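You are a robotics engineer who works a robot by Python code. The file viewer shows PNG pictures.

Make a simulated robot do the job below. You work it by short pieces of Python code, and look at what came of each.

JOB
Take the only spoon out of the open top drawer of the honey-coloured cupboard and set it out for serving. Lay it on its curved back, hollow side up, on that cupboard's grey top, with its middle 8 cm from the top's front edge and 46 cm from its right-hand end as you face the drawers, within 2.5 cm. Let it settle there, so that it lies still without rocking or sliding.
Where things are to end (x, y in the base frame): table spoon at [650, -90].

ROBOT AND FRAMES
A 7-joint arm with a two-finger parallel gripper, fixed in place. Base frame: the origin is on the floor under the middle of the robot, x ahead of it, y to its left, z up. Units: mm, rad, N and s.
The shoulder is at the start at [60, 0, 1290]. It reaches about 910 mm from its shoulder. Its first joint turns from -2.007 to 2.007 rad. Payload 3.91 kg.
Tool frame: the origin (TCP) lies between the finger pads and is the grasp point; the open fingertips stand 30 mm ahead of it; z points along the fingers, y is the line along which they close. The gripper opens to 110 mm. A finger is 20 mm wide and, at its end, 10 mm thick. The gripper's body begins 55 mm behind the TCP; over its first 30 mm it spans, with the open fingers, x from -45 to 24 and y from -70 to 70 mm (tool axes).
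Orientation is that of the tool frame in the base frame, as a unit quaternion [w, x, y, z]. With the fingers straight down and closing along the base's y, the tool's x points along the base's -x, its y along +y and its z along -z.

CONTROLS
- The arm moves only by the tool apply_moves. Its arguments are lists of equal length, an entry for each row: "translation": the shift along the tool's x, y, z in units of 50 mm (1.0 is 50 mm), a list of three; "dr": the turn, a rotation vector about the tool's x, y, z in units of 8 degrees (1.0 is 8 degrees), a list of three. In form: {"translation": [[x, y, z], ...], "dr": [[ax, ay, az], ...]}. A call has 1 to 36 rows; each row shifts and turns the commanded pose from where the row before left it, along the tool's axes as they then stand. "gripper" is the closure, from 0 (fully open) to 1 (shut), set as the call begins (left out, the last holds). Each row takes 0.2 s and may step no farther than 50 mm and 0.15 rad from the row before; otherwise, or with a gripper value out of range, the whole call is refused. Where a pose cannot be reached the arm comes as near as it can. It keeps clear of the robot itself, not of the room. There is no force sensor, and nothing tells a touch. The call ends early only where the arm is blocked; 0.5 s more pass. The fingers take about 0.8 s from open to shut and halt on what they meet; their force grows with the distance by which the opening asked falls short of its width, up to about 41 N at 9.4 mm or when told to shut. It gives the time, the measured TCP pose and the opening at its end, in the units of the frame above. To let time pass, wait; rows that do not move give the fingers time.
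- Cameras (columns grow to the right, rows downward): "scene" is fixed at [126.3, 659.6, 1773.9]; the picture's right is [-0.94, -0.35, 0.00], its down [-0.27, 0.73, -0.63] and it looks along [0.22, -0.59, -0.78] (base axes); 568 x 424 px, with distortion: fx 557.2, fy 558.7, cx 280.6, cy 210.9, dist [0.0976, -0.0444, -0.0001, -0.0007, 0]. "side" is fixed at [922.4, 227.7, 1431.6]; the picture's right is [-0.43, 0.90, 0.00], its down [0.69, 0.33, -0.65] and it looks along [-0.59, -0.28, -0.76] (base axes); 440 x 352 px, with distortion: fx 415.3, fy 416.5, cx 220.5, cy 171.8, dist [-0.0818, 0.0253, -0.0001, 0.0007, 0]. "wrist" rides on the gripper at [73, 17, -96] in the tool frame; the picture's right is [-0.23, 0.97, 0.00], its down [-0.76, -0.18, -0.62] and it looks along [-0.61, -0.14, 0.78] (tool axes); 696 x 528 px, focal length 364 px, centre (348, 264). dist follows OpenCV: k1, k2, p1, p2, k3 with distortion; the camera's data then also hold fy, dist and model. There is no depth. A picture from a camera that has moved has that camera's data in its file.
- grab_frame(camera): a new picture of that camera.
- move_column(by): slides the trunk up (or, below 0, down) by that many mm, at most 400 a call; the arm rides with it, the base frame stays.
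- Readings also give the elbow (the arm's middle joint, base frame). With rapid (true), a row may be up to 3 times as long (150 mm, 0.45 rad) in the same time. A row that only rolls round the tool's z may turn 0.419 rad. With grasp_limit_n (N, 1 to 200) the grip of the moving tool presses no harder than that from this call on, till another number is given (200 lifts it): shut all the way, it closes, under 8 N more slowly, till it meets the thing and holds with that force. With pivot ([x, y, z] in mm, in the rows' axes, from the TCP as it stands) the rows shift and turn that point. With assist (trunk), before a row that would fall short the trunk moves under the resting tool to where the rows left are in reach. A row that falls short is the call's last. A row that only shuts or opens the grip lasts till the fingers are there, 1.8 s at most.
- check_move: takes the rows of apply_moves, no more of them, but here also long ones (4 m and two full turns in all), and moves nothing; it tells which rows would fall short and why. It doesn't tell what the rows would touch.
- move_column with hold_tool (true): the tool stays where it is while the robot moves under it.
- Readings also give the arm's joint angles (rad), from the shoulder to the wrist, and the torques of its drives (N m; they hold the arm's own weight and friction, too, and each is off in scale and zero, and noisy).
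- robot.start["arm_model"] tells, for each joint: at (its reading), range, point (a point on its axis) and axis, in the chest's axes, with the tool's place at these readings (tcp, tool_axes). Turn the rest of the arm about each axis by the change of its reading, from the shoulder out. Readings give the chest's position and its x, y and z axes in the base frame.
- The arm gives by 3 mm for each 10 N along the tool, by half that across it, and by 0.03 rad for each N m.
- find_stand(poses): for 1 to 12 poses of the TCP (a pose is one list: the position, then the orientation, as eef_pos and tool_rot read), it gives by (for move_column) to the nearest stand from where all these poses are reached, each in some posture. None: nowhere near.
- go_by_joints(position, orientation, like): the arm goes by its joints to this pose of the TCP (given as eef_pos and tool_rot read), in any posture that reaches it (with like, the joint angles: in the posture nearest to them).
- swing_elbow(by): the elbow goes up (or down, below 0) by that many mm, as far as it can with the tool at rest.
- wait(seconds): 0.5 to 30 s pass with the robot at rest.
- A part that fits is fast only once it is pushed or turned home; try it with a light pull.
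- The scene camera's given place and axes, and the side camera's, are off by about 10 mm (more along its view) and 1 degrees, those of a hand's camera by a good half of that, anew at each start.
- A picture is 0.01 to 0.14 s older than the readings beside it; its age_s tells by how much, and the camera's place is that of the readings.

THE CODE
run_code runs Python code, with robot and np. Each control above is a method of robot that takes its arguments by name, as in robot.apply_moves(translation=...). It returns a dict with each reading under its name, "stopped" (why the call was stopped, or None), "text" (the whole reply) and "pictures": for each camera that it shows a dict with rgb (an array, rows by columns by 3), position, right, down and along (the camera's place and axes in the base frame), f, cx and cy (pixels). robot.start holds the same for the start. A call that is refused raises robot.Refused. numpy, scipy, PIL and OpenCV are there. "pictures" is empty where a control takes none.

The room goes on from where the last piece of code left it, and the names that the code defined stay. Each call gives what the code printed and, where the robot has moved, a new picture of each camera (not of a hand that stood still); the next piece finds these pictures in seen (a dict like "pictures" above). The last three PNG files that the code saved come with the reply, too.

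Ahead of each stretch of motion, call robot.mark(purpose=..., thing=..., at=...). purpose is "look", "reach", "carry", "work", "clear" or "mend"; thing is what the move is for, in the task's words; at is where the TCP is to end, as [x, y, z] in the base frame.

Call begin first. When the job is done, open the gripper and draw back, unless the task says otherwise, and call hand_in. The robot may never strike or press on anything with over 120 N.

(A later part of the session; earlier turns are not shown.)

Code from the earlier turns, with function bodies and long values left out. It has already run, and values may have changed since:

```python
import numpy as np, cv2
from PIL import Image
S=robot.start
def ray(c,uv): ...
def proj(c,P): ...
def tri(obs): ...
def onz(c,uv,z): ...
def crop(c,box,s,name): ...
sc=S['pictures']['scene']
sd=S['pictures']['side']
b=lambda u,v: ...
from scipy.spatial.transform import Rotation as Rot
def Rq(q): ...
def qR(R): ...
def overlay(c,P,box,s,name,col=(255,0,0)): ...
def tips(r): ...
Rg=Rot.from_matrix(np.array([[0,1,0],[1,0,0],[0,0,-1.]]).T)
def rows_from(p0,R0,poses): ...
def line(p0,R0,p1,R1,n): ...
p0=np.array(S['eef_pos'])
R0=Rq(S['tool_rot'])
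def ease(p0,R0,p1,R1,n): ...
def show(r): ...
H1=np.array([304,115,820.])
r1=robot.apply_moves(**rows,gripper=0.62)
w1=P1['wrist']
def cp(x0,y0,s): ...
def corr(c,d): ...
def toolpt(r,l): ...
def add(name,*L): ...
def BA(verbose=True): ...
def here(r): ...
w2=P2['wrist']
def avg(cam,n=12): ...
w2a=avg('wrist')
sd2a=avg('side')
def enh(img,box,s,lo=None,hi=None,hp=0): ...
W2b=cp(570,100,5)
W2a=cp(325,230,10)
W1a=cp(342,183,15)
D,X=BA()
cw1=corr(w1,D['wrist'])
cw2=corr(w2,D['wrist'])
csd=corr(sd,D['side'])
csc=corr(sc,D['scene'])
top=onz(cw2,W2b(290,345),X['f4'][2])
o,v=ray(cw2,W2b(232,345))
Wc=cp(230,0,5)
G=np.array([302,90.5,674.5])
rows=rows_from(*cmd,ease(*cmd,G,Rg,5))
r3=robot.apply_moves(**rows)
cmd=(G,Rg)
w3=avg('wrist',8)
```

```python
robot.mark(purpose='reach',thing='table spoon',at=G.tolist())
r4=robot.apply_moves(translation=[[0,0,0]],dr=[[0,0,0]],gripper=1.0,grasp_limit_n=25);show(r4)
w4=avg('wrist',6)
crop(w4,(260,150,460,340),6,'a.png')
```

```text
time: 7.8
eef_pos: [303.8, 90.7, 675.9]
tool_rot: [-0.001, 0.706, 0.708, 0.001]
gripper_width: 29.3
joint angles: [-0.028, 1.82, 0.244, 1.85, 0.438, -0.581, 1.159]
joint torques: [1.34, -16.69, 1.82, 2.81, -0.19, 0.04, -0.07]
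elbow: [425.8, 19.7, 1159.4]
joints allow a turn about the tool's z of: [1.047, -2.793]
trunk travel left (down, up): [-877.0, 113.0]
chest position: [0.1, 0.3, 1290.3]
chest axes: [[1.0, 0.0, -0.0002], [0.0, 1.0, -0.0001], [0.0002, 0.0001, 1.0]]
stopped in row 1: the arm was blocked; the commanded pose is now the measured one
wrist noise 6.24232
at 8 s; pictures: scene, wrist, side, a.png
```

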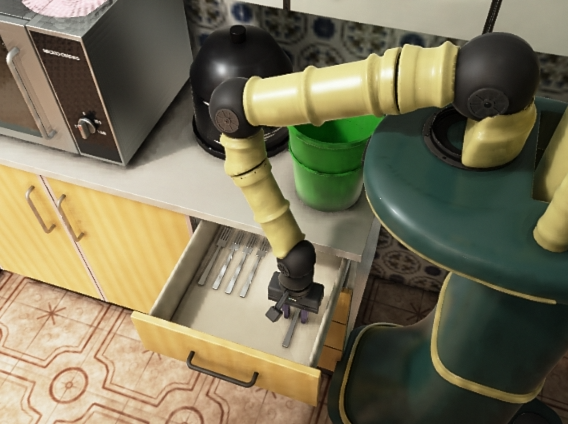

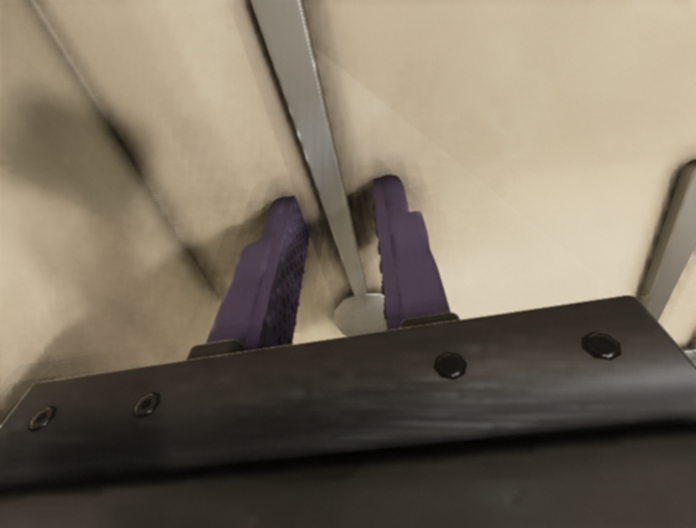

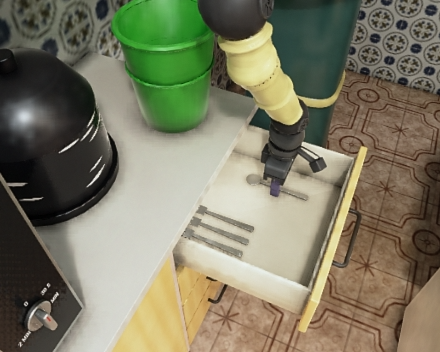

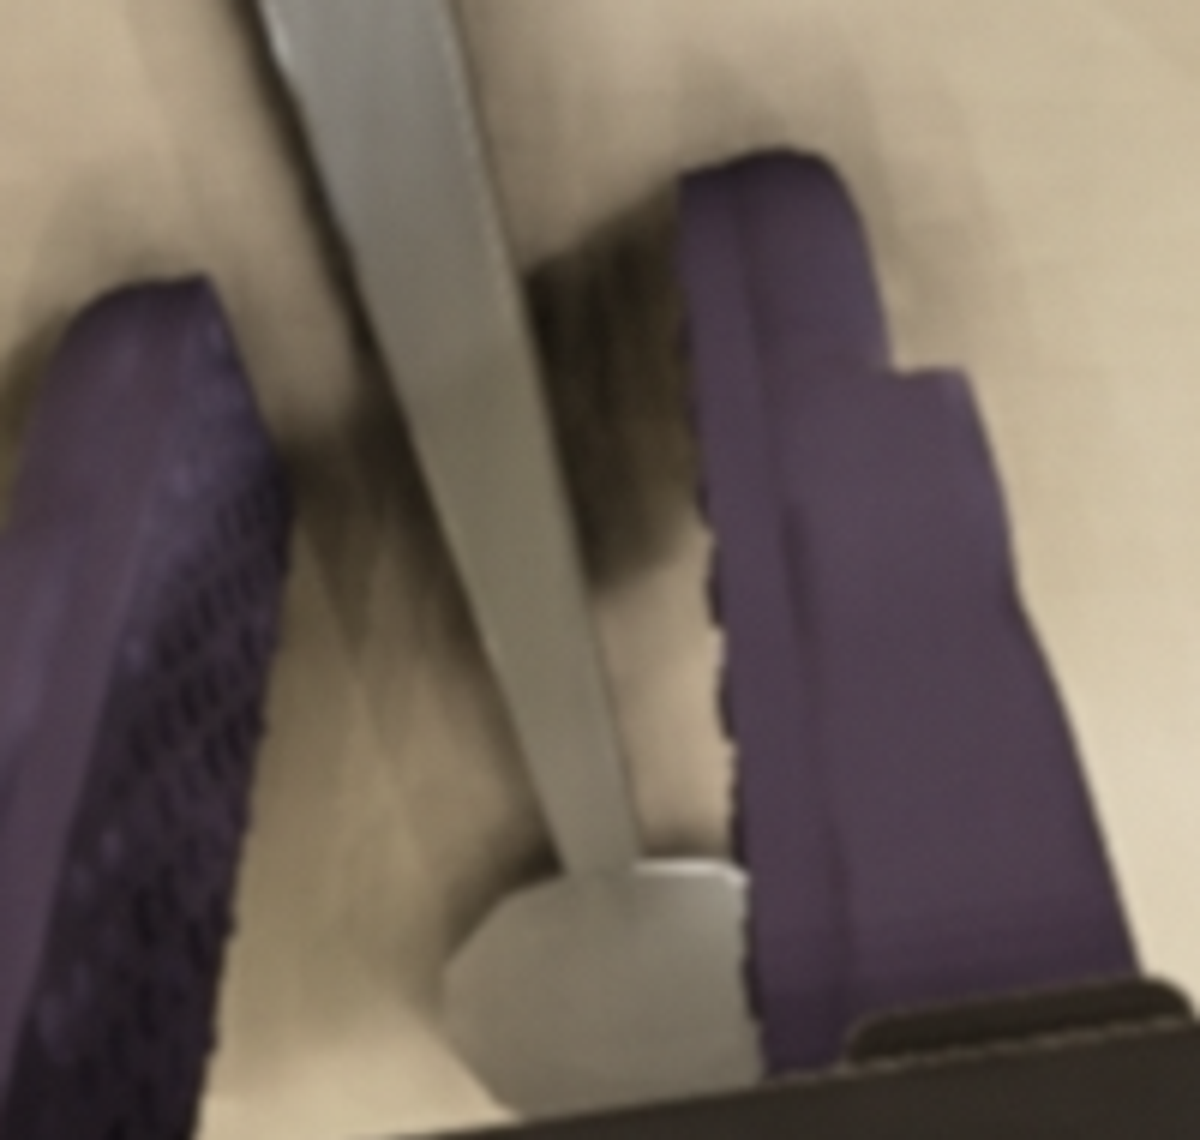

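```python
p,R=here(r4);G2=np.array([303.0,90.7,677.4])
robot.mark(purpose='mend',thing='table spoon',at=G2.tolist())
rows=rows_from(p,R,[(G2,Rg)]*5)
r5=robot.apply_moves(**rows,gripper=1.0,grasp_limit_n=25);show(r5);cmd=(G2,Rg)
w5=avg('wrist',4)
crop(w5,(260,150,460,340),6,'a.png')
```

```text
time: 9.0
eef_pos: [302.1, 91.8, 676.5]
tool_rot: [-0.002, 0.706, 0.708, 0.0]
gripper_width: 13.1
joint angles: [-0.028, 1.817, 0.246, 1.857, 0.44, -0.583, 1.161]
joint torques: [1.43, -16.99, 1.59, 3.21, -0.19, -0.16, -0.09]
elbow: [427.0, 20.1, 1162.0]
joints allow a turn about the tool's z of: [1.047, -2.793]
trunk travel left (down, up): [-877.0, 113.0]
chest position: [0.1, 0.3, 1290.4]
chest axes: [[1.0, 0.0, -0.0001], [0.0, 1.0, 0.0], [0.0001, 0.0, 1.0]]
wrist noise 3.7818925
at 9 s; pictures: scene, wrist, side, a.png
```

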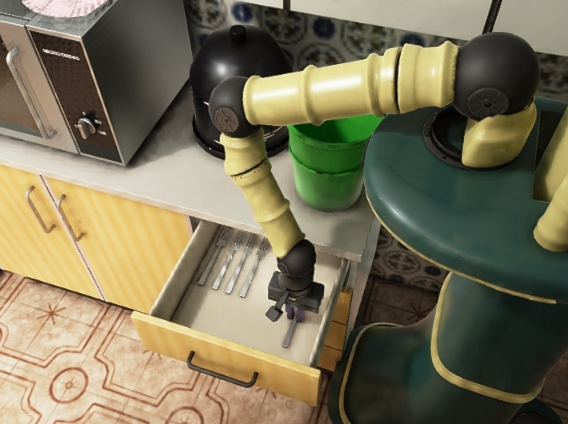

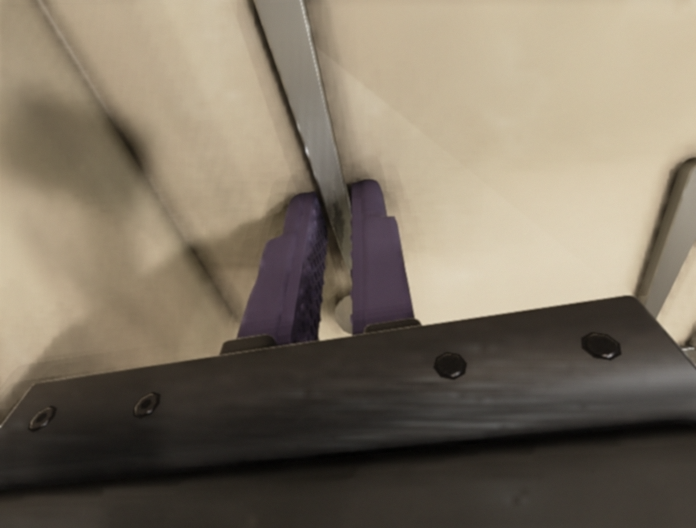

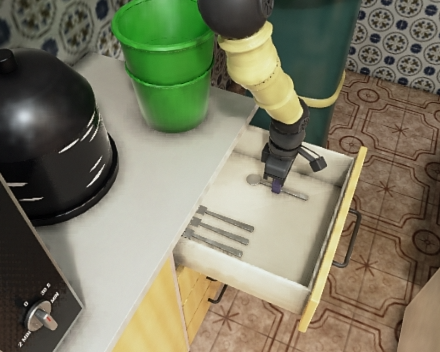

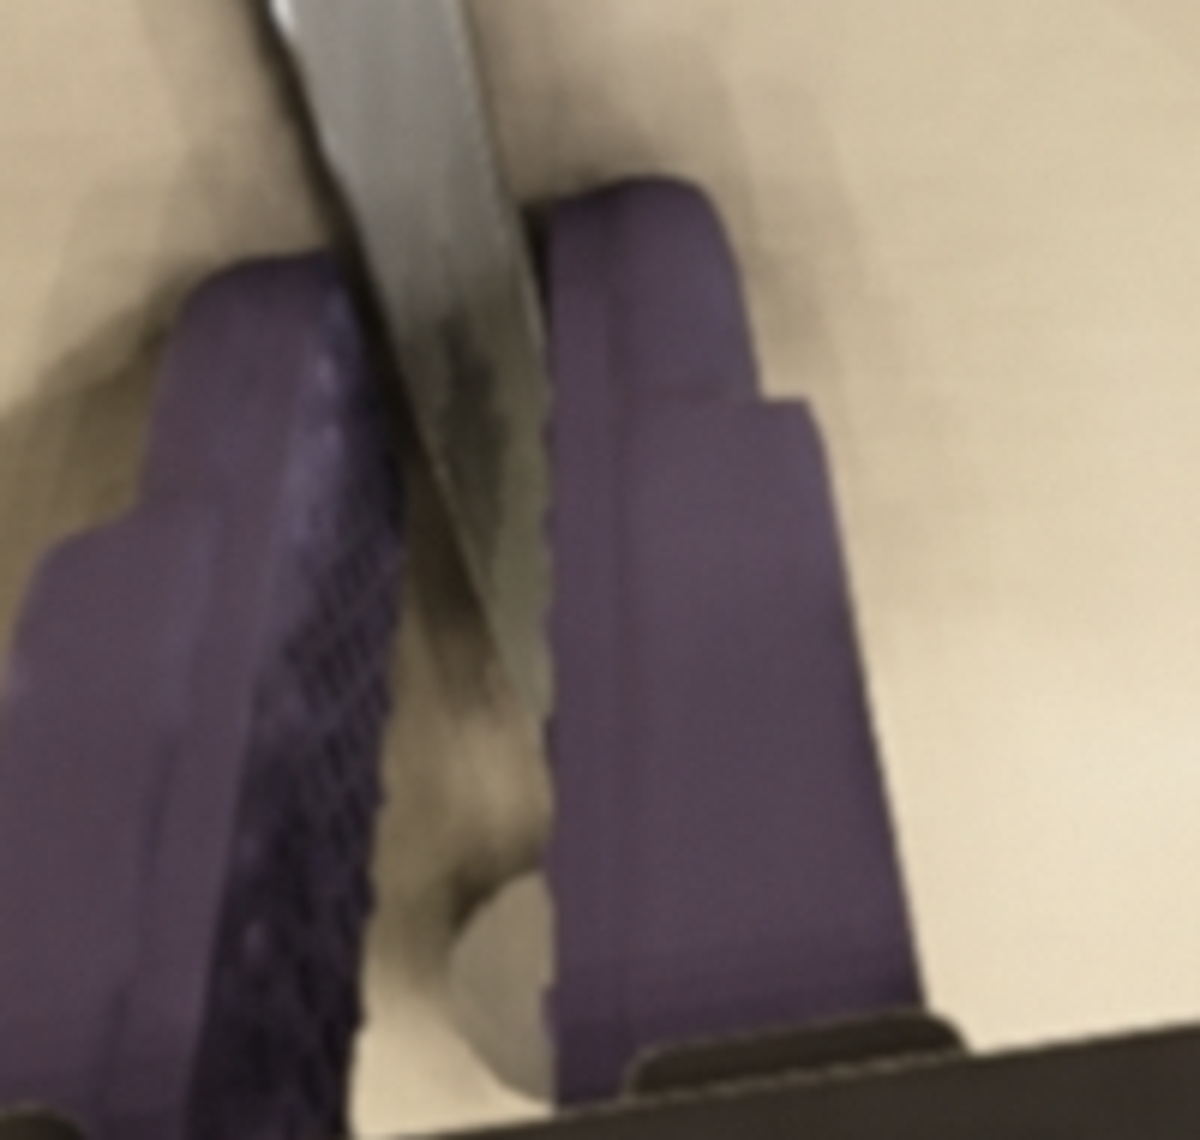

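```python
def rect(c,z,x0,x1,y0,y1,s):
    xs=np.arange(x0,x1,1/s);ys=np.arange(y1,y0,-1/s)
    XX,YY=np.meshgrid(xs,ys);uv=proj(c,np.stack([XX.ravel(),YY.ravel(),np.full(XX.size,z)],1)).astype(np.float32)
    img=c.get('f32',c['rgb']).astype(np.float32)
    return cv2.remap(img,uv[:,0].reshape(XX.shape),uv[:,1].reshape(XX.shape),cv2.INTER_CUBIC)
outs=[];outs2=[]
for c in (w1,w2a,w3):
    im=rect(corr(c,D['wrist']),648,279,327,4,62,12)
    g=im.mean(2);m=np.median(g[300:500,200:400])
    outs.append(np.clip((im/m-0.55)/1.0*255,0,255).astype(np.uint8))
    gg=cv2.GaussianBlur(np.log(g+1),(0,0),3);e=np.hypot(cv2.Sobel(gg,cv2.CV_32F,1,0),cv2.Sobel(gg,cv2.CV_32F,0,1))
    outs2.append(np.repeat(np.clip(np.sqrt(e/0.15)*255,0,255).astype(np.uint8)[...,None],3,2))
Image.fromarray(np.vstack([np.hstack(outs),np.hstack(outs2)])).save('a.png')
```

```text
at 9 s; pictures: a.png
```

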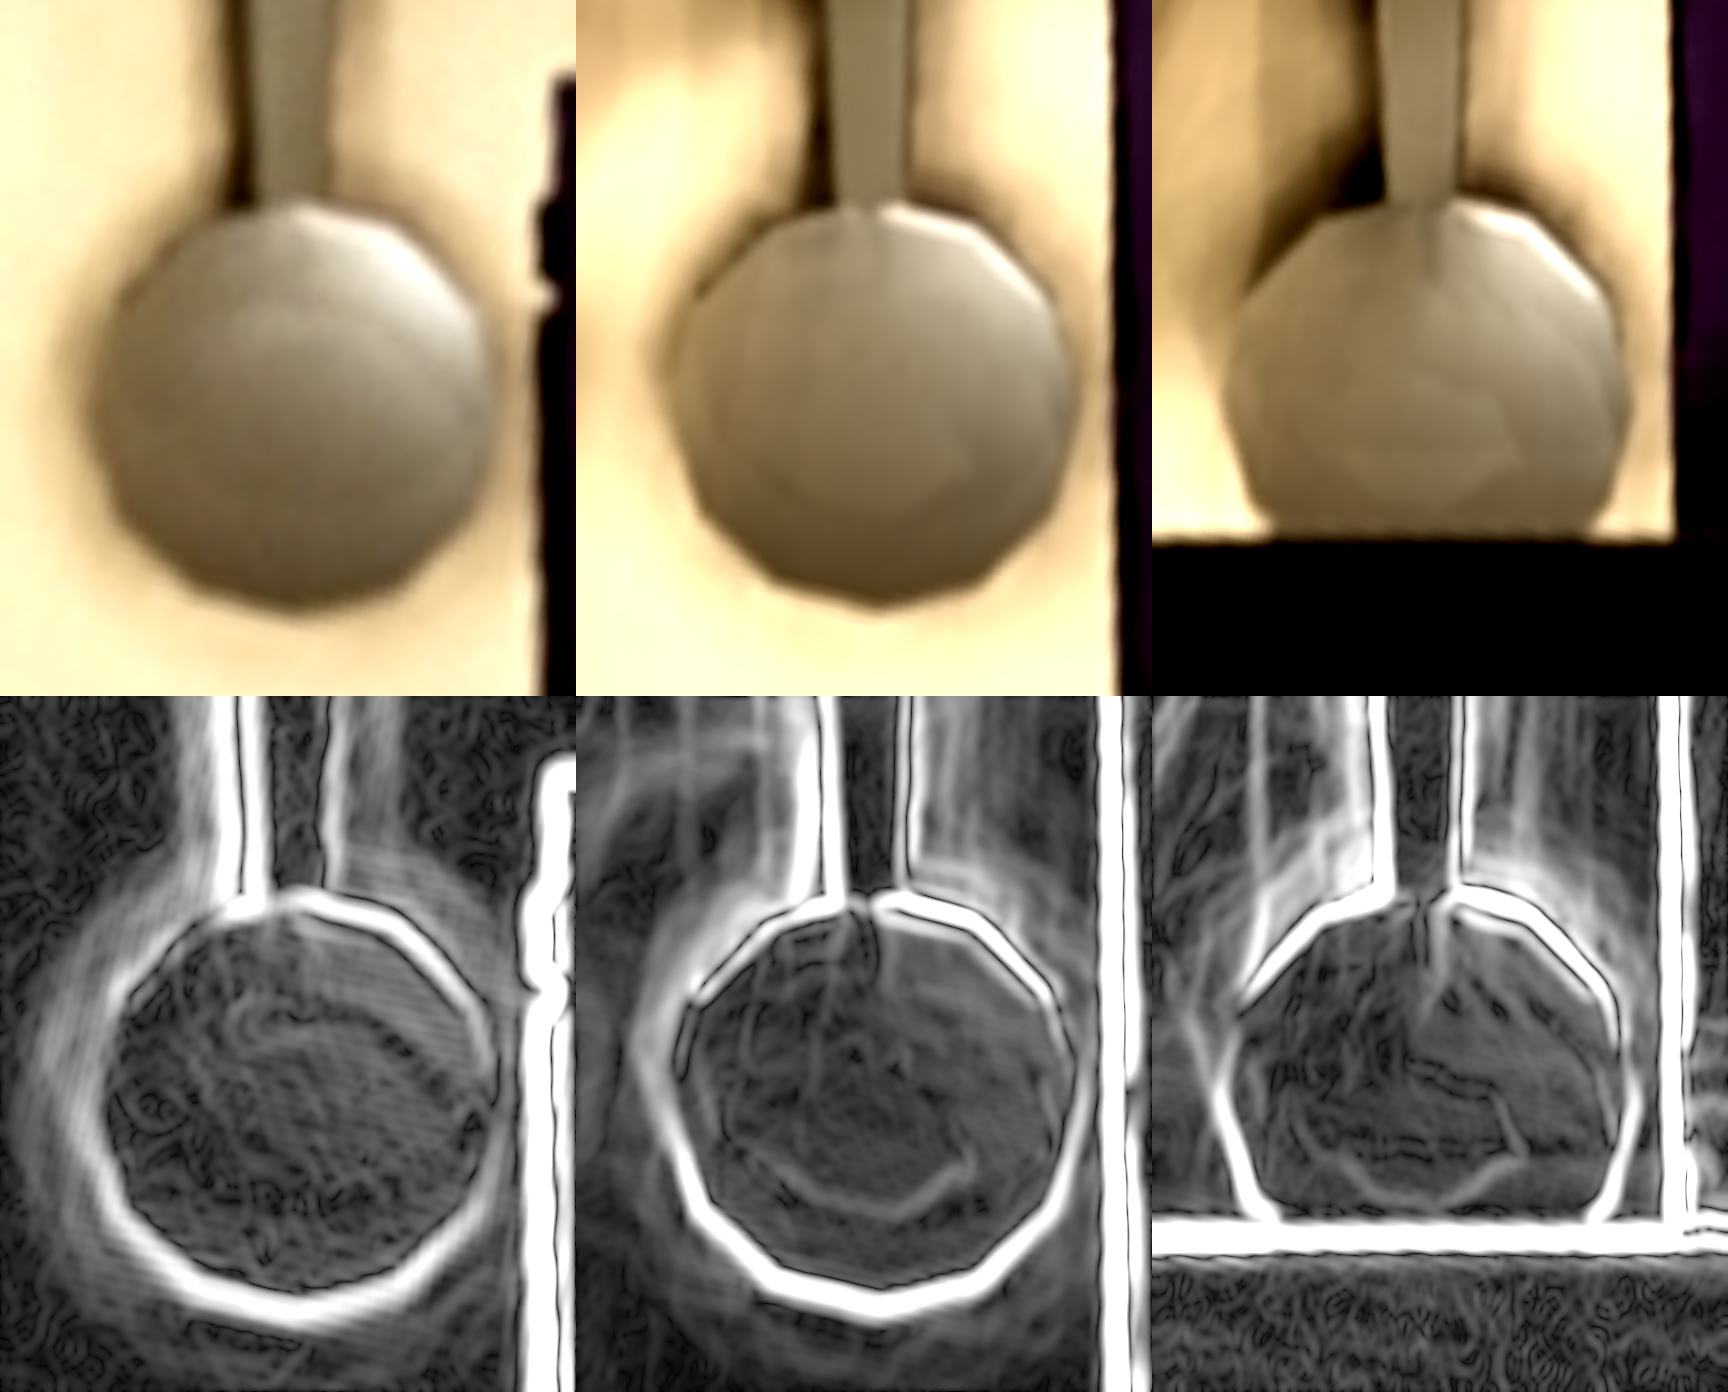

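```python
L1=np.array([322,100,835.])
s=np.arange(1,9)/8;s=3*s**2-2*s**3
path=[(np.array([cmd[0][0]+(L1[0]-cmd[0][0])*a**2,cmd[0][1]+(L1[1]-cmd[0][1])*a,cmd[0][2]+(L1[2]-cmd[0][2])*a]),Rg) for a in s]
rows=rows_from(*cmd,path)
print(robot.check_move(**rows)['text'])
robot.mark(purpose='carry',thing='table spoon',at=L1.tolist())
r6=robot.apply_moves(**rows);show(r6);cmd=(L1,Rg)
w6=avg('wrist',4);sd6=avg('side',6)
crop(w6,(260,150,460,340),6,'a.png');crop(sd6,(240,110,350,200),10,'b.png')
```

```text
every row is in reach
time: 11.1
eef_pos: [322.4, 102.5, 834.7]
tool_rot: [-0.002, 0.706, 0.708, 0.0]
gripper_width: 13.1
joint angles: [-0.035, 1.415, 0.305, 2.246, 0.564, -0.588, 1.168]
joint torques: [1.13, -18.44, 1.8, 2.82, -0.07, 0.04, -0.15]
elbow: [448.9, 23.6, 1315.2]
joints allow a turn about the tool's z of: [2.618, -5.236]
trunk travel left (down, up): [-877.0, 113.0]
chest position: [0.2, 0.3, 1290.3]
chest axes: [[1.0, 0.0, -0.0002], [0.0, 1.0, -0.0001], [0.0002, 0.0001, 1.0]]
wrist noise 1.5801498
side noise 0.6635051
at 11 s; pictures: scene, wrist, side, a.png, b.png
```

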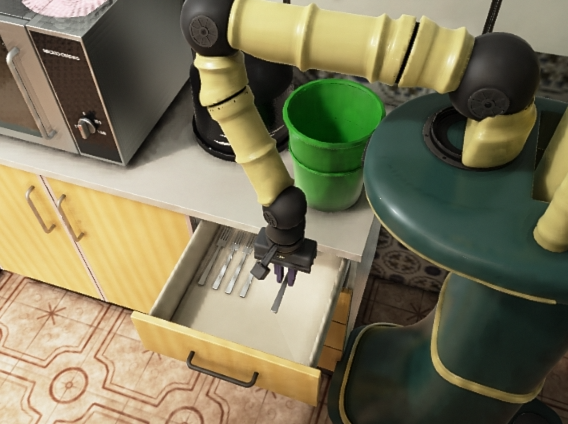

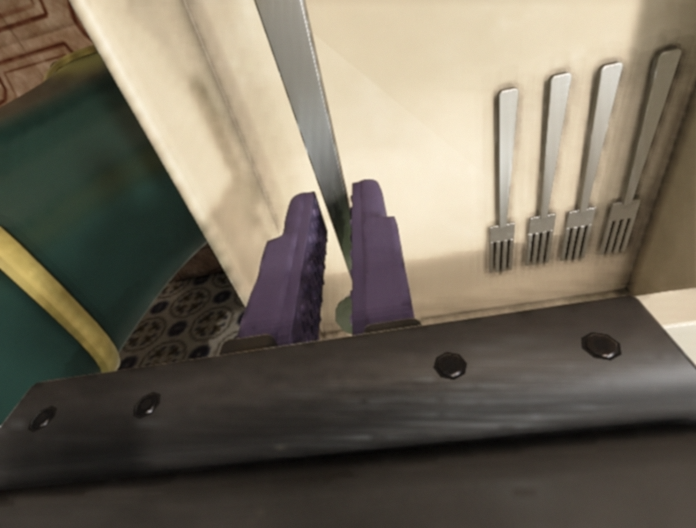

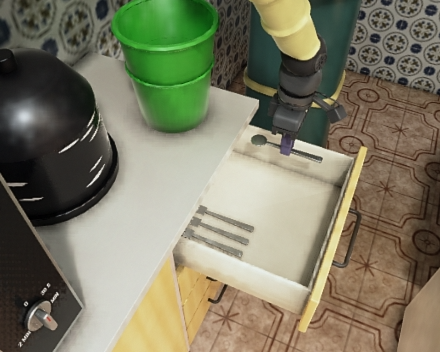

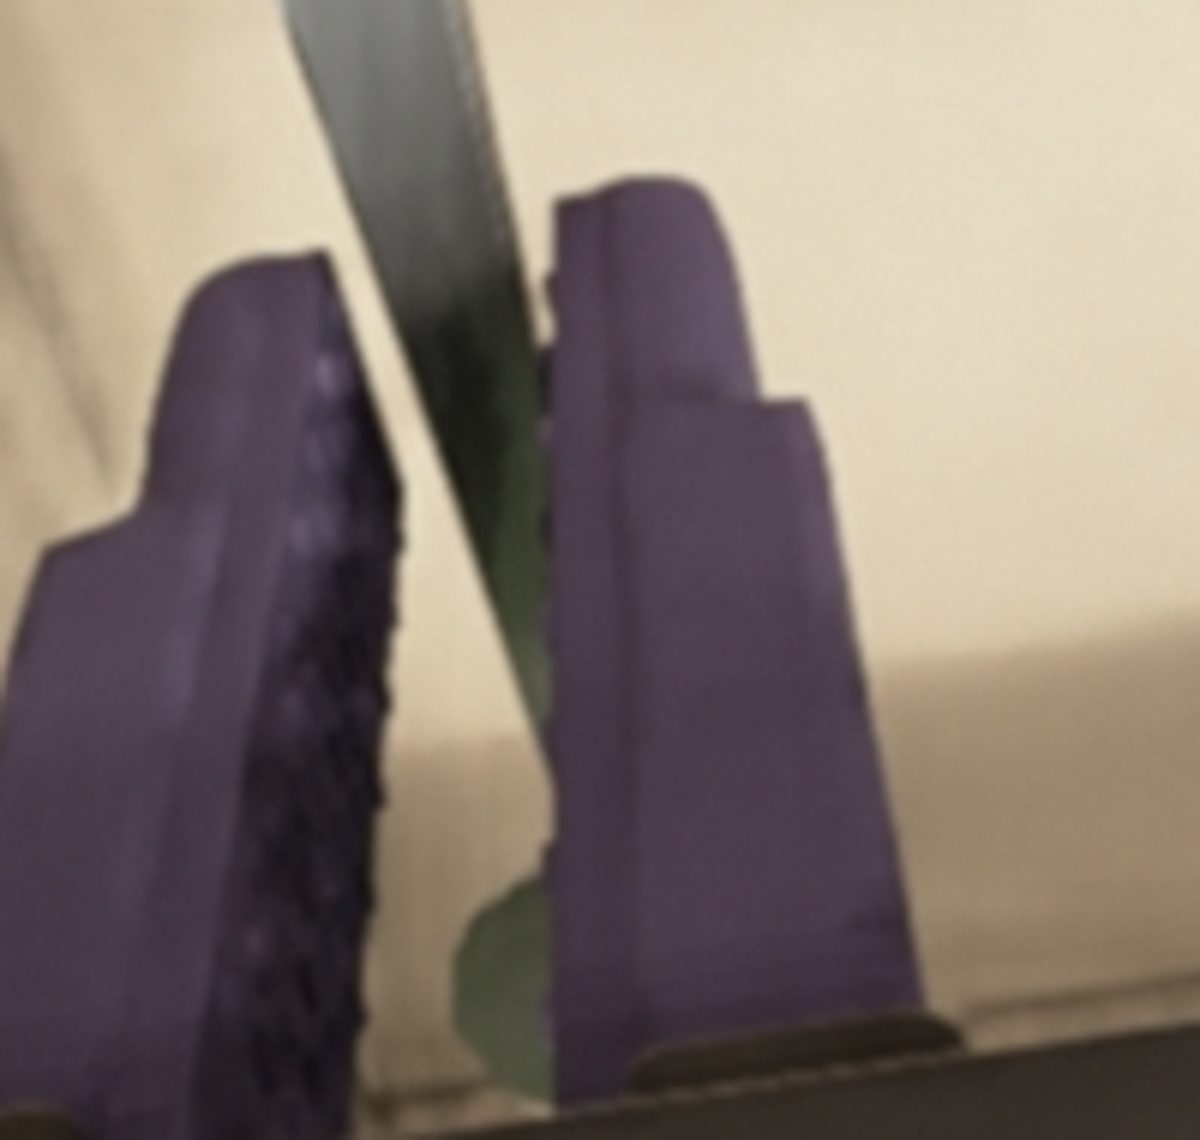

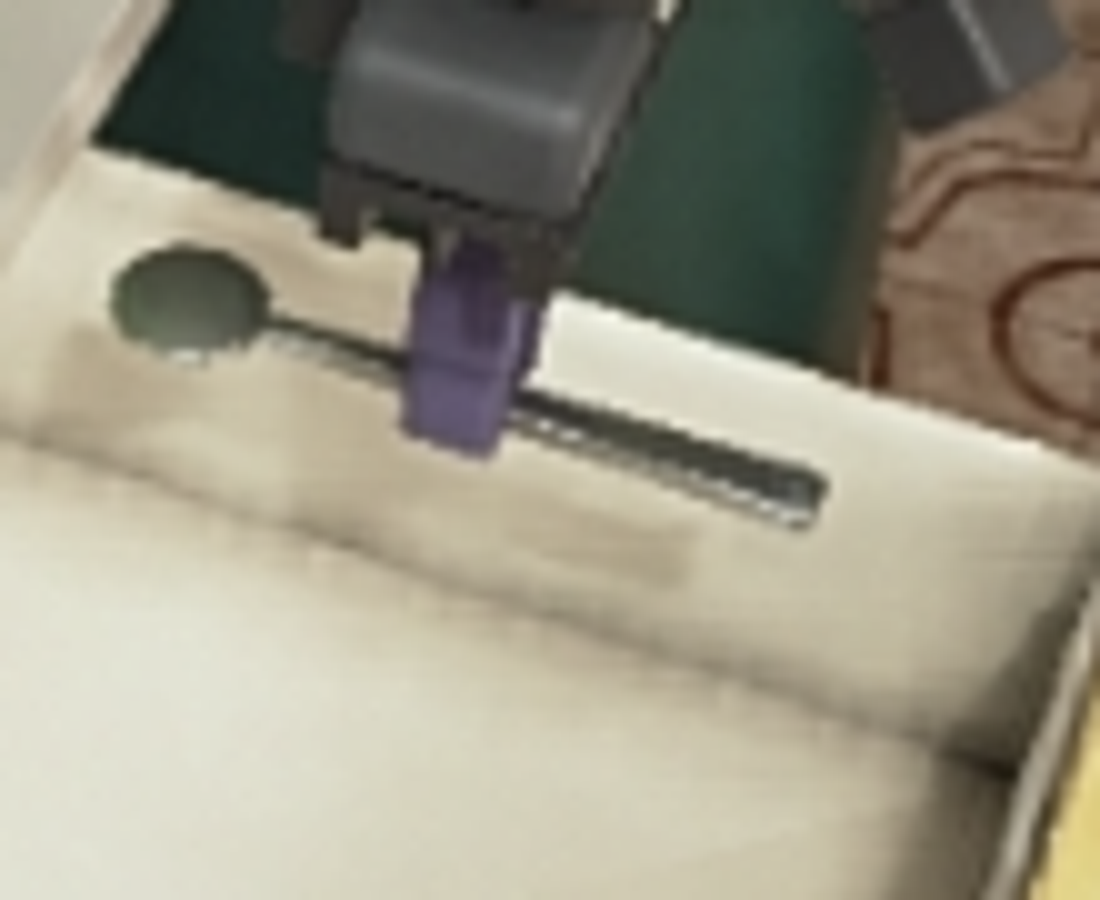

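```python
o,v=ray(csd,(172,100));Bp=o+v*490
az=np.arctan2(-v[1],-v[0]);el=np.arcsin(-v[2])
zt=np.array([np.sin(el)*np.cos(az),np.sin(el)*np.sin(az),-np.cos(el)]);xt=np.array([-np.sin(az),np.cos(az),0]);yt=np.cross(zt,xt)
RL=Rot.from_matrix(np.stack([xt,yt,zt],1));PL=Bp-RL.apply([-63,0,27.5])
print(np.degrees([az,el]),Bp,PL,zt@v)
path=ease(*cmd,PL,RL,13)
rows=rows_from(*cmd,path)
print(np.linalg.norm(rows['translation'],axis=1).max(),np.linalg.norm(rows['dr'],axis=1).max())
ck=robot.check_move(**rows)['text'];print(ck)
if ck.startswith('every'):
    robot.mark(purpose='look',thing='table spoon',at=PL.tolist())
    r7=robot.apply_moves(**rows);show(r7);cmd=(PL,RL)
    sd7=avg('side',10)
    im=Image.fromarray(sd7['f32'].round().astype(np.uint8)).crop((140,70,310,130));im.resize((1700,600),Image.BICUBIC).save('a.png')
    im=Image.fromarray(sd7['f32'].round().astype(np.uint8)).crop((145,82,215,118));im.resize((1680,864),Image.BICUBIC).save('b.png')
```

```text
[33.09078577 39.7421027 ] [ 601.00235795   13.7347301  1115.24160398] [ 551.87639427   56.91753218 1136.38717791] -5.551115123125783e-17
0.8786217038300153 0.7381983562682657
every row is in reach
time: 14.2
eef_pos: [543.2, 61.4, 1130.6]
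tool_rot: [0.158, 0.455, 0.827, 0.29]
gripper_width: 13.1
joint angles: [0.513, 0.735, 0.623, 2.248, -0.061, -0.284, 0.93]
joint torques: [1.41, -15.98, 3.03, -2.74, -0.22, -0.74, -0.08]
elbow: [317.0, -119.7, 1559.0]
joints allow a turn about the tool's z of: [3.84, -6.109]
trunk travel left (down, up): [-877.0, 113.0]
chest position: [0.2, 0.7, 1290.4]
chest axes: [[1.0, 0.0, -0.0002], [0.0, 1.0, -0.0004], [0.0002, 0.0004, 1.0]]
stopped in row 13: the arm was blocked; the commanded pose is now the measured one
side noise 0.7065128
at 14 s; pictures: scene, wrist, side, a.png, b.png
```

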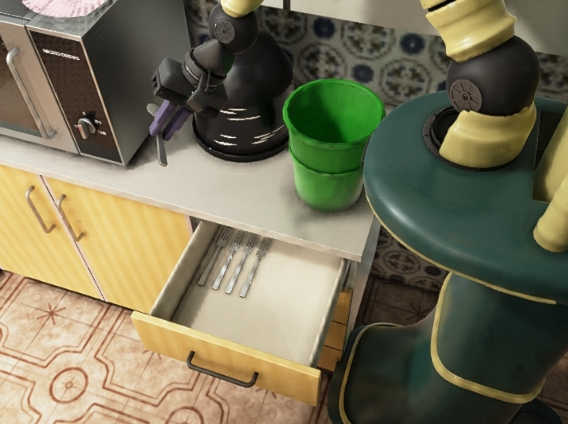

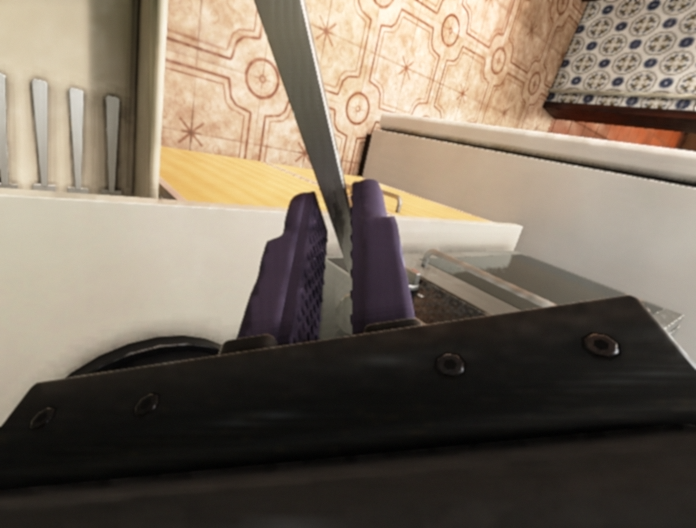

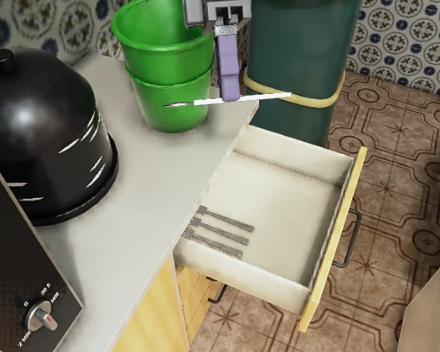

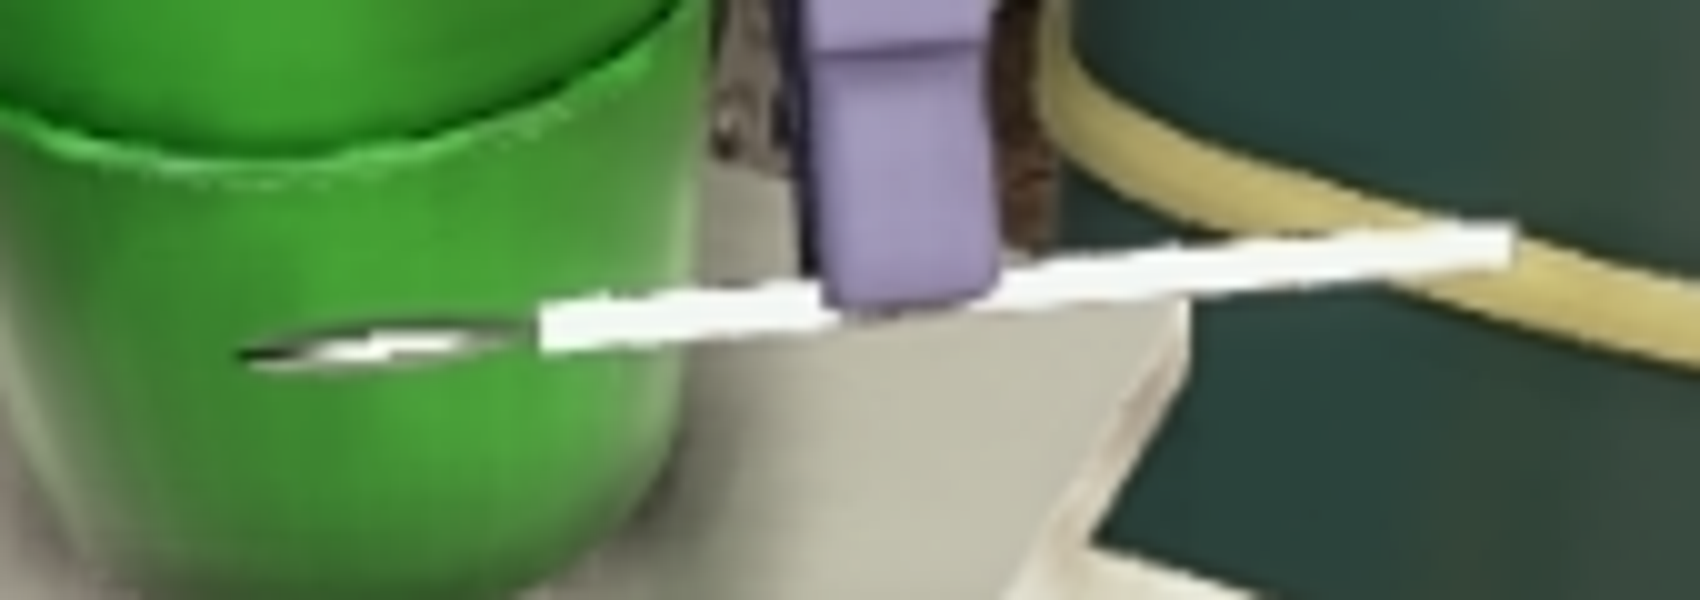

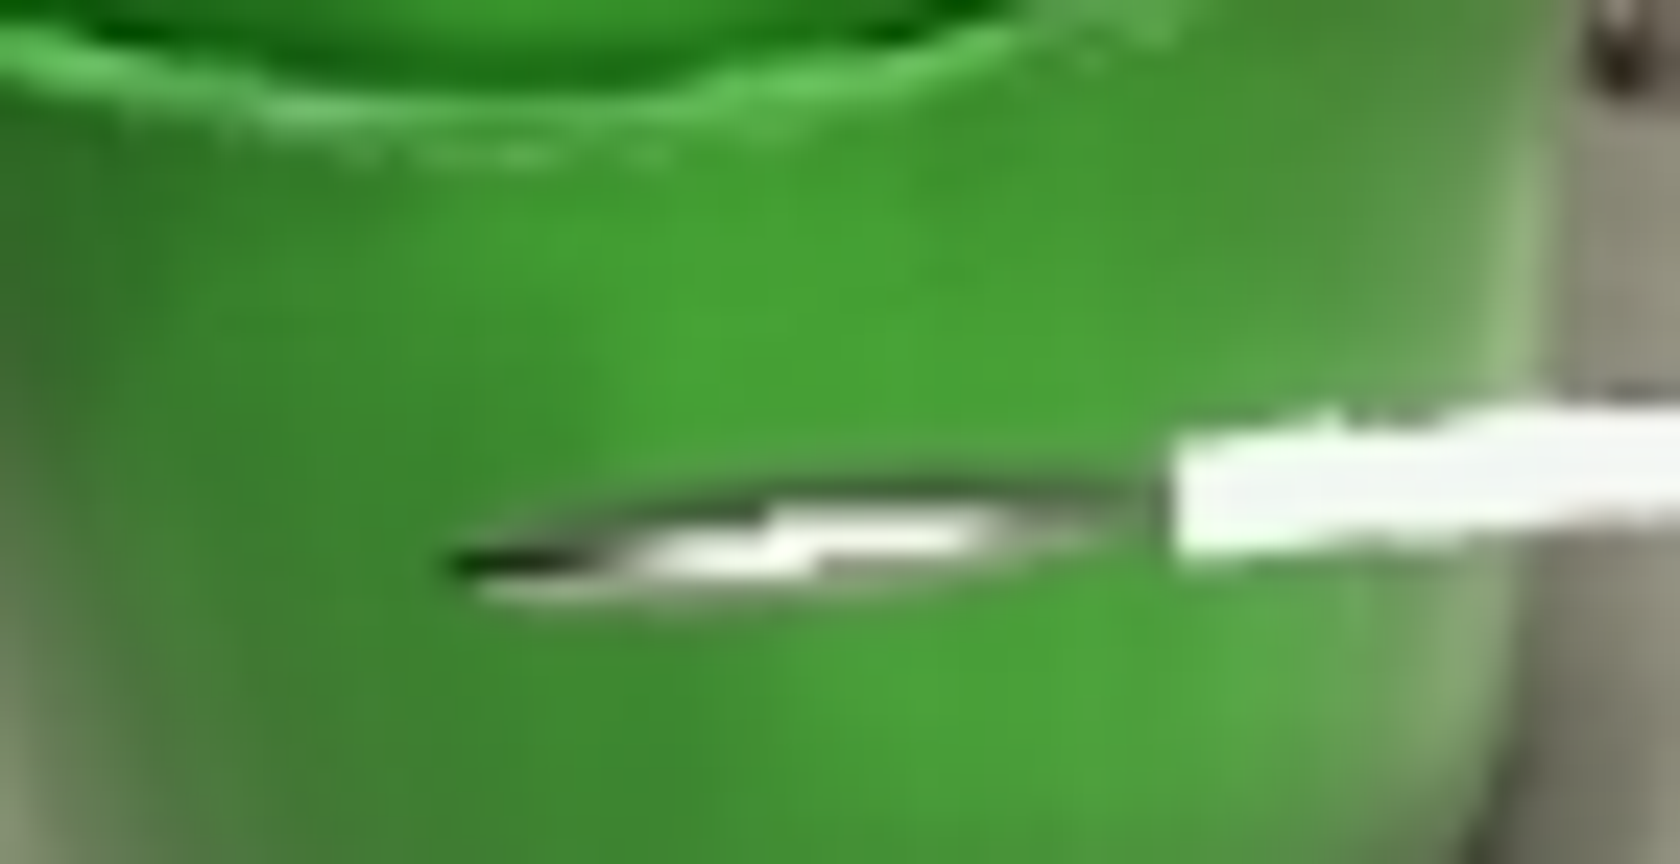

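```python
AM=S['arm_model'];q0=np.array(AM['at']);PT=np.array(AM['point']);AX=np.array(AM['axis']);CH=np.array([0.2,0,1290.])
def fk(q):
    R=np.eye(3);t=np.zeros(3);pts=[];axs=[]
    for i in range(7):
        pts.append(R@PT[i]+t);axs.append(R@AX[i])
        Ri=Rot.from_rotvec(AX[i]/np.linalg.norm(AX[i])*(q[i]-q0[i])).as_matrix()
        t=t+R@(PT[i]-Ri@PT[i]);R=R@Ri
    p=R@np.array(AM['tcp'])+t
    return p+CH,Rot.from_matrix(R@np.array(AM['tool_axes']).T),np.array(pts)+CH,np.array(axs)
def track(q,poses):
    q=np.array(q,float);out=[]
    for P,Q in poses:
        for it in range(25):
            p,R,pts,axs=fk(q)
            e=np.r_[(P-p)/1000,(Q*R.inv()).as_rotvec()]
            J=np.vstack([np.cross(axs,(p-pts)/1000).T,axs.T])
            q=q+0.3*np.linalg.pinv(J)@e
        out.append((q.copy(),fk(q)[2][3]))
    return out
print(fk(r7['joint angles'])[0],fk(r7['joint angles'])[2].round())
o_=track(S['joint angles'],ease(p0,R0,H1,Rg,17));print('model',o_[-1][0].round(2),o_[-1][1].round(),'real',r1['joint angles'],r1['elbow'])
o_=track(r6['joint angles'],ease(L1,Rg,PL,RL,13));print('model',o_[-1][0].round(2),o_[-1][1].round(),'real',r7['joint angles'],r7['elbow'])
def ony(c,uv,y):
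    o,v=ray(c,uv);return o+v*(y-o[1])/v[1]
for y in(-150,-180,-210): print(y,[ony(csc,b(*uv),y).round().tolist() for uv in [(720,8),(858,33),(1150,75),(1704,165)]])
print('back edge of top',onz(csd,(100,54),798).round(),onz(csc,b(1190,420),798).round())
sc7=seen['scene'];crop(sc7,(170,0,568,130),4,'a.png')
pp,RR=here(r7)
for e in track(r7['joint angles'],ease(pp,RR,[650,-90,870],R0,12)): print(e[0].round(2),e[1].round())
```

```text
[ 544.12398757   60.7903245  1129.94077506] [[  60.    0. 1190.]
 [  60.   -0. 1290.]
 [ 128.  -38. 1377.]
 [ 317. -120. 1558.]
 [ 380.  -87. 1478.]
 [ 436.   -9. 1290.]
 [ 473.   15. 1235.]]
model [-0.07  1.47  0.32  2.24  0.56 -0.64  1.21] [ 448.   40. 1293.] real [-0.065, 1.475, 0.332, 2.244, 0.562, -0.646, 1.201] [448.8, 36.4, 1291.6]
model [ 0.54  0.74  0.64  2.23 -0.1  -0.27  0.94] [ 314. -126. 1558.] real [0.513, 0.735, 0.623, 2.248, -0.061, -0.284, 0.93] [317.0, -119.7, 1559.0]
-150 [[488.0, -150.0, 1239.0], [404.0, -150.0, 1239.0], [237.0, -150.0, 1245.0], [-40.0, -150.0, 1245.0]]
-180 [[501.0, -180.0, 1219.0], [414.0, -180.0, 1220.0], [241.0, -180.0, 1226.0], [-46.0, -180.0, 1226.0]]
-210 [[515.0, -210.0, 1200.0], [425.0, -210.0, 1200.0], [246.0, -210.0, 1206.0], [-52.0, -210.0, 1207.0]]
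back edge of top [ 199. -460.  798.] [ 197. -375.  798.]
[ 0.51  0.74  0.61  2.24 -0.07 -0.27  0.92] [ 320. -120. 1556.]
[ 0.5   0.78  0.58  2.19 -0.11 -0.21  0.88] [ 328. -124. 1545.]
[ 0.49  0.83  0.55  2.12 -0.16 -0.14  0.82] [ 340. -128. 1530.]
[ 0.48  0.89  0.51  2.02 -0.23 -0.04  0.76] [ 355. -132. 1508.]
[ 0.46  0.97  0.47  1.91 -0.3   0.08  0.68] [ 372. -135. 1483.]
[ 0.44  1.05  0.43  1.78 -0.37  0.19  0.61] [ 388. -135. 1453.]
[ 0.41  1.14  0.41  1.64 -0.44  0.31  0.52] [ 403. -134. 1420.]
[ 0.39  1.23  0.39  1.49 -0.5   0.42  0.44] [ 415. -131. 1387.]
[ 0.37  1.31  0.38  1.36 -0.54  0.52  0.35] [ 424. -126. 1355.]
[ 0.35  1.39  0.37  1.24 -0.58  0.6   0.28] [ 429. -120. 1327.]
[ 0.34  1.44  0.36  1.15 -0.6   0.65  0.23] [ 432. -116. 1308.]
[ 0.33  1.45  0.36  1.12 -0.6   0.67  0.21] [ 433. -114. 1300.]
at 14 s; pictures: a.png
```

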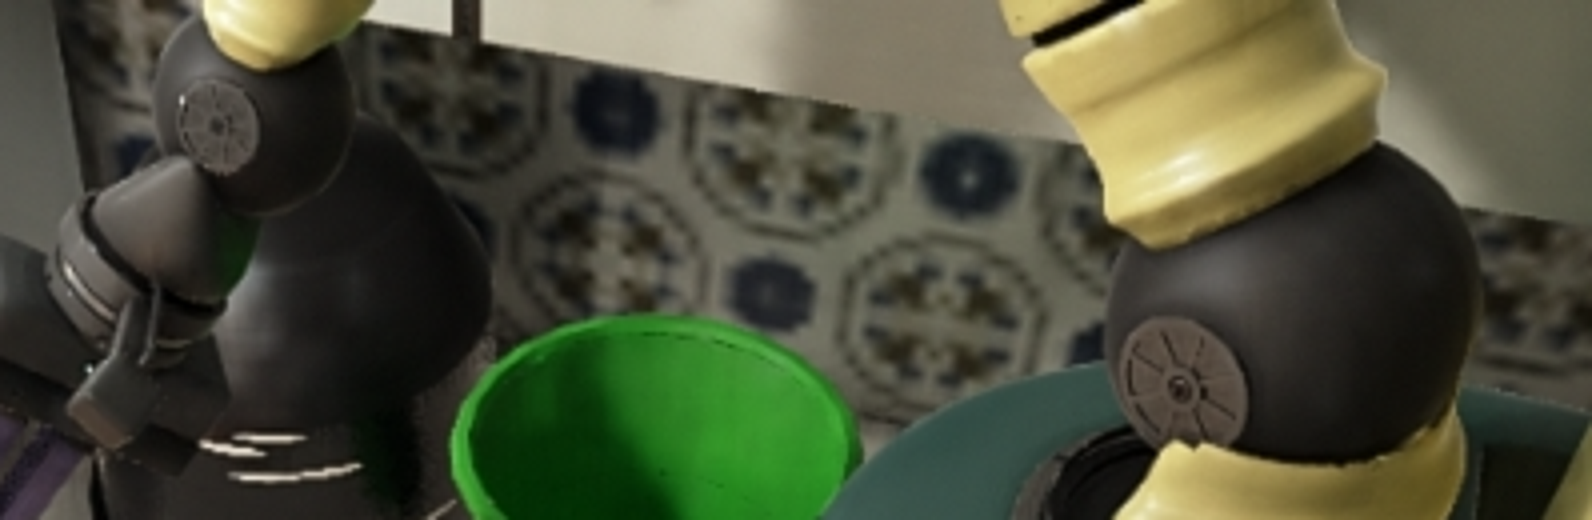

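```python
w7=seen['wrist']
robot.mark(purpose='mend',thing='table spoon',at=list(r7['eef_pos']))
r8=robot.swing_elbow(by=24);show(r8)
pp,RR=here(r8)
H3=np.array([647.5,-91,862.])
for e in track(r8['joint angles'],ease(pp,RR,H3,R0,14)+ease(H3,R0,[647.5,-91,830],R0,2)): print(e[0].round(2),e[1].round(),fk(e[0])[2][5].round())
for uv in [(580,380),(600,435),(660,475),(730,487),(800,474)]: print('dome',onz(csc,b(*uv),800).round())
for uv in [(345,555),(280,620),(200,660),(120,677)]: print('dome side',onz(csd,b(*uv),800).round())
```

```text
time: 15.4
eef_pos: [544.1, 60.3, 1130.0]
tool_rot: [0.156, 0.454, 0.827, 0.291]
gripper_width: 13.1
joint angles: [0.262, 0.656, 0.297, 2.246, -0.632, -0.36, 1.59]
joint torques: [0.95, -17.49, 1.23, -2.87, -0.09, -0.78, -0.02]
elbow: [319.5, -58.4, 1577.6]
trunk travel left (down, up): [-877.0, 113.0]
chest position: [1.3, 0.2, 1291.8]
chest axes: [[1.0, 0.0, -0.0002], [0.0, 1.0, -0.0005], [0.0002, 0.0005, 1.0]]
[ 0.27  0.67  0.3   2.23 -0.65 -0.34  1.59] [ 321.  -62. 1573.] [ 440.  -12. 1287.]
[ 0.3   0.7   0.32  2.2  -0.71 -0.31  1.58] [ 329.  -70. 1565.] [ 449.  -18. 1280.]
[ 0.33  0.75  0.34  2.15 -0.79 -0.25  1.56] [ 339.  -83. 1550.] [ 463.  -27. 1268.]
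[ 0.39  0.82  0.39  2.08 -0.9  -0.15  1.54] [ 351. -104. 1529.] [ 482.  -37. 1252.]
[ 0.47  0.92  0.49  1.99 -1.01 -0.01  1.49] [ 361. -133. 1500.] [ 503.  -48. 1233.]
[ 0.56  1.04  0.6   1.89 -1.07  0.17  1.37] [ 369. -166. 1461.] [ 526.  -58. 1212.]
[ 0.6   1.15  0.68  1.77 -1.08  0.33  1.2 ] [ 376. -187. 1422.] [ 549.  -67. 1189.]
[ 0.61  1.25  0.71  1.65 -1.08  0.47  1.03] [ 384. -195. 1386.] [ 572.  -75. 1165.]
[ 0.59  1.33  0.73  1.53 -1.08  0.58  0.87] [ 393. -194. 1354.] [ 593.  -80. 1141.]
[ 0.57  1.41  0.73  1.41 -1.09  0.67  0.73] [ 400. -188. 1326.] [ 611.  -85. 1118.]
[ 0.54  1.47  0.73  1.3  -1.09  0.74  0.61] [ 406. -180. 1302.] [ 626.  -88. 1098.]
[ 0.52  1.52  0.72  1.2  -1.1   0.79  0.52] [ 410. -171. 1282.] [ 638.  -90. 1082.]
[ 0.5   1.55  0.72  1.14 -1.1   0.82  0.46] [ 413. -165. 1269.] [ 645.  -91. 1071.]
[ 0.49  1.57  0.72  1.11 -1.1   0.83  0.43] [ 414. -163. 1264.] [ 647.  -91. 1067.]
[ 0.48  1.6   0.72  1.08 -1.11  0.83  0.42] [ 414. -159. 1250.] [ 647.  -91. 1051.]
[ 0.47  1.64  0.72  1.03 -1.11  0.82  0.4 ] [ 414. -154. 1235.] [ 647.  -91. 1035.]
dome [ 695. -259.  800.]
dome [ 652. -204.  800.]
dome [ 587. -177.  800.]
dome [ 528. -183.  800.]
dome [ 480. -214.  800.]
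dome side [ 550. -171.  800.]
dome side [ 610. -178.  800.]
dome side [ 656. -205.  800.]
dome side [ 687. -241.  800.]
at 15 s; pictures: scene, wrist, side
```

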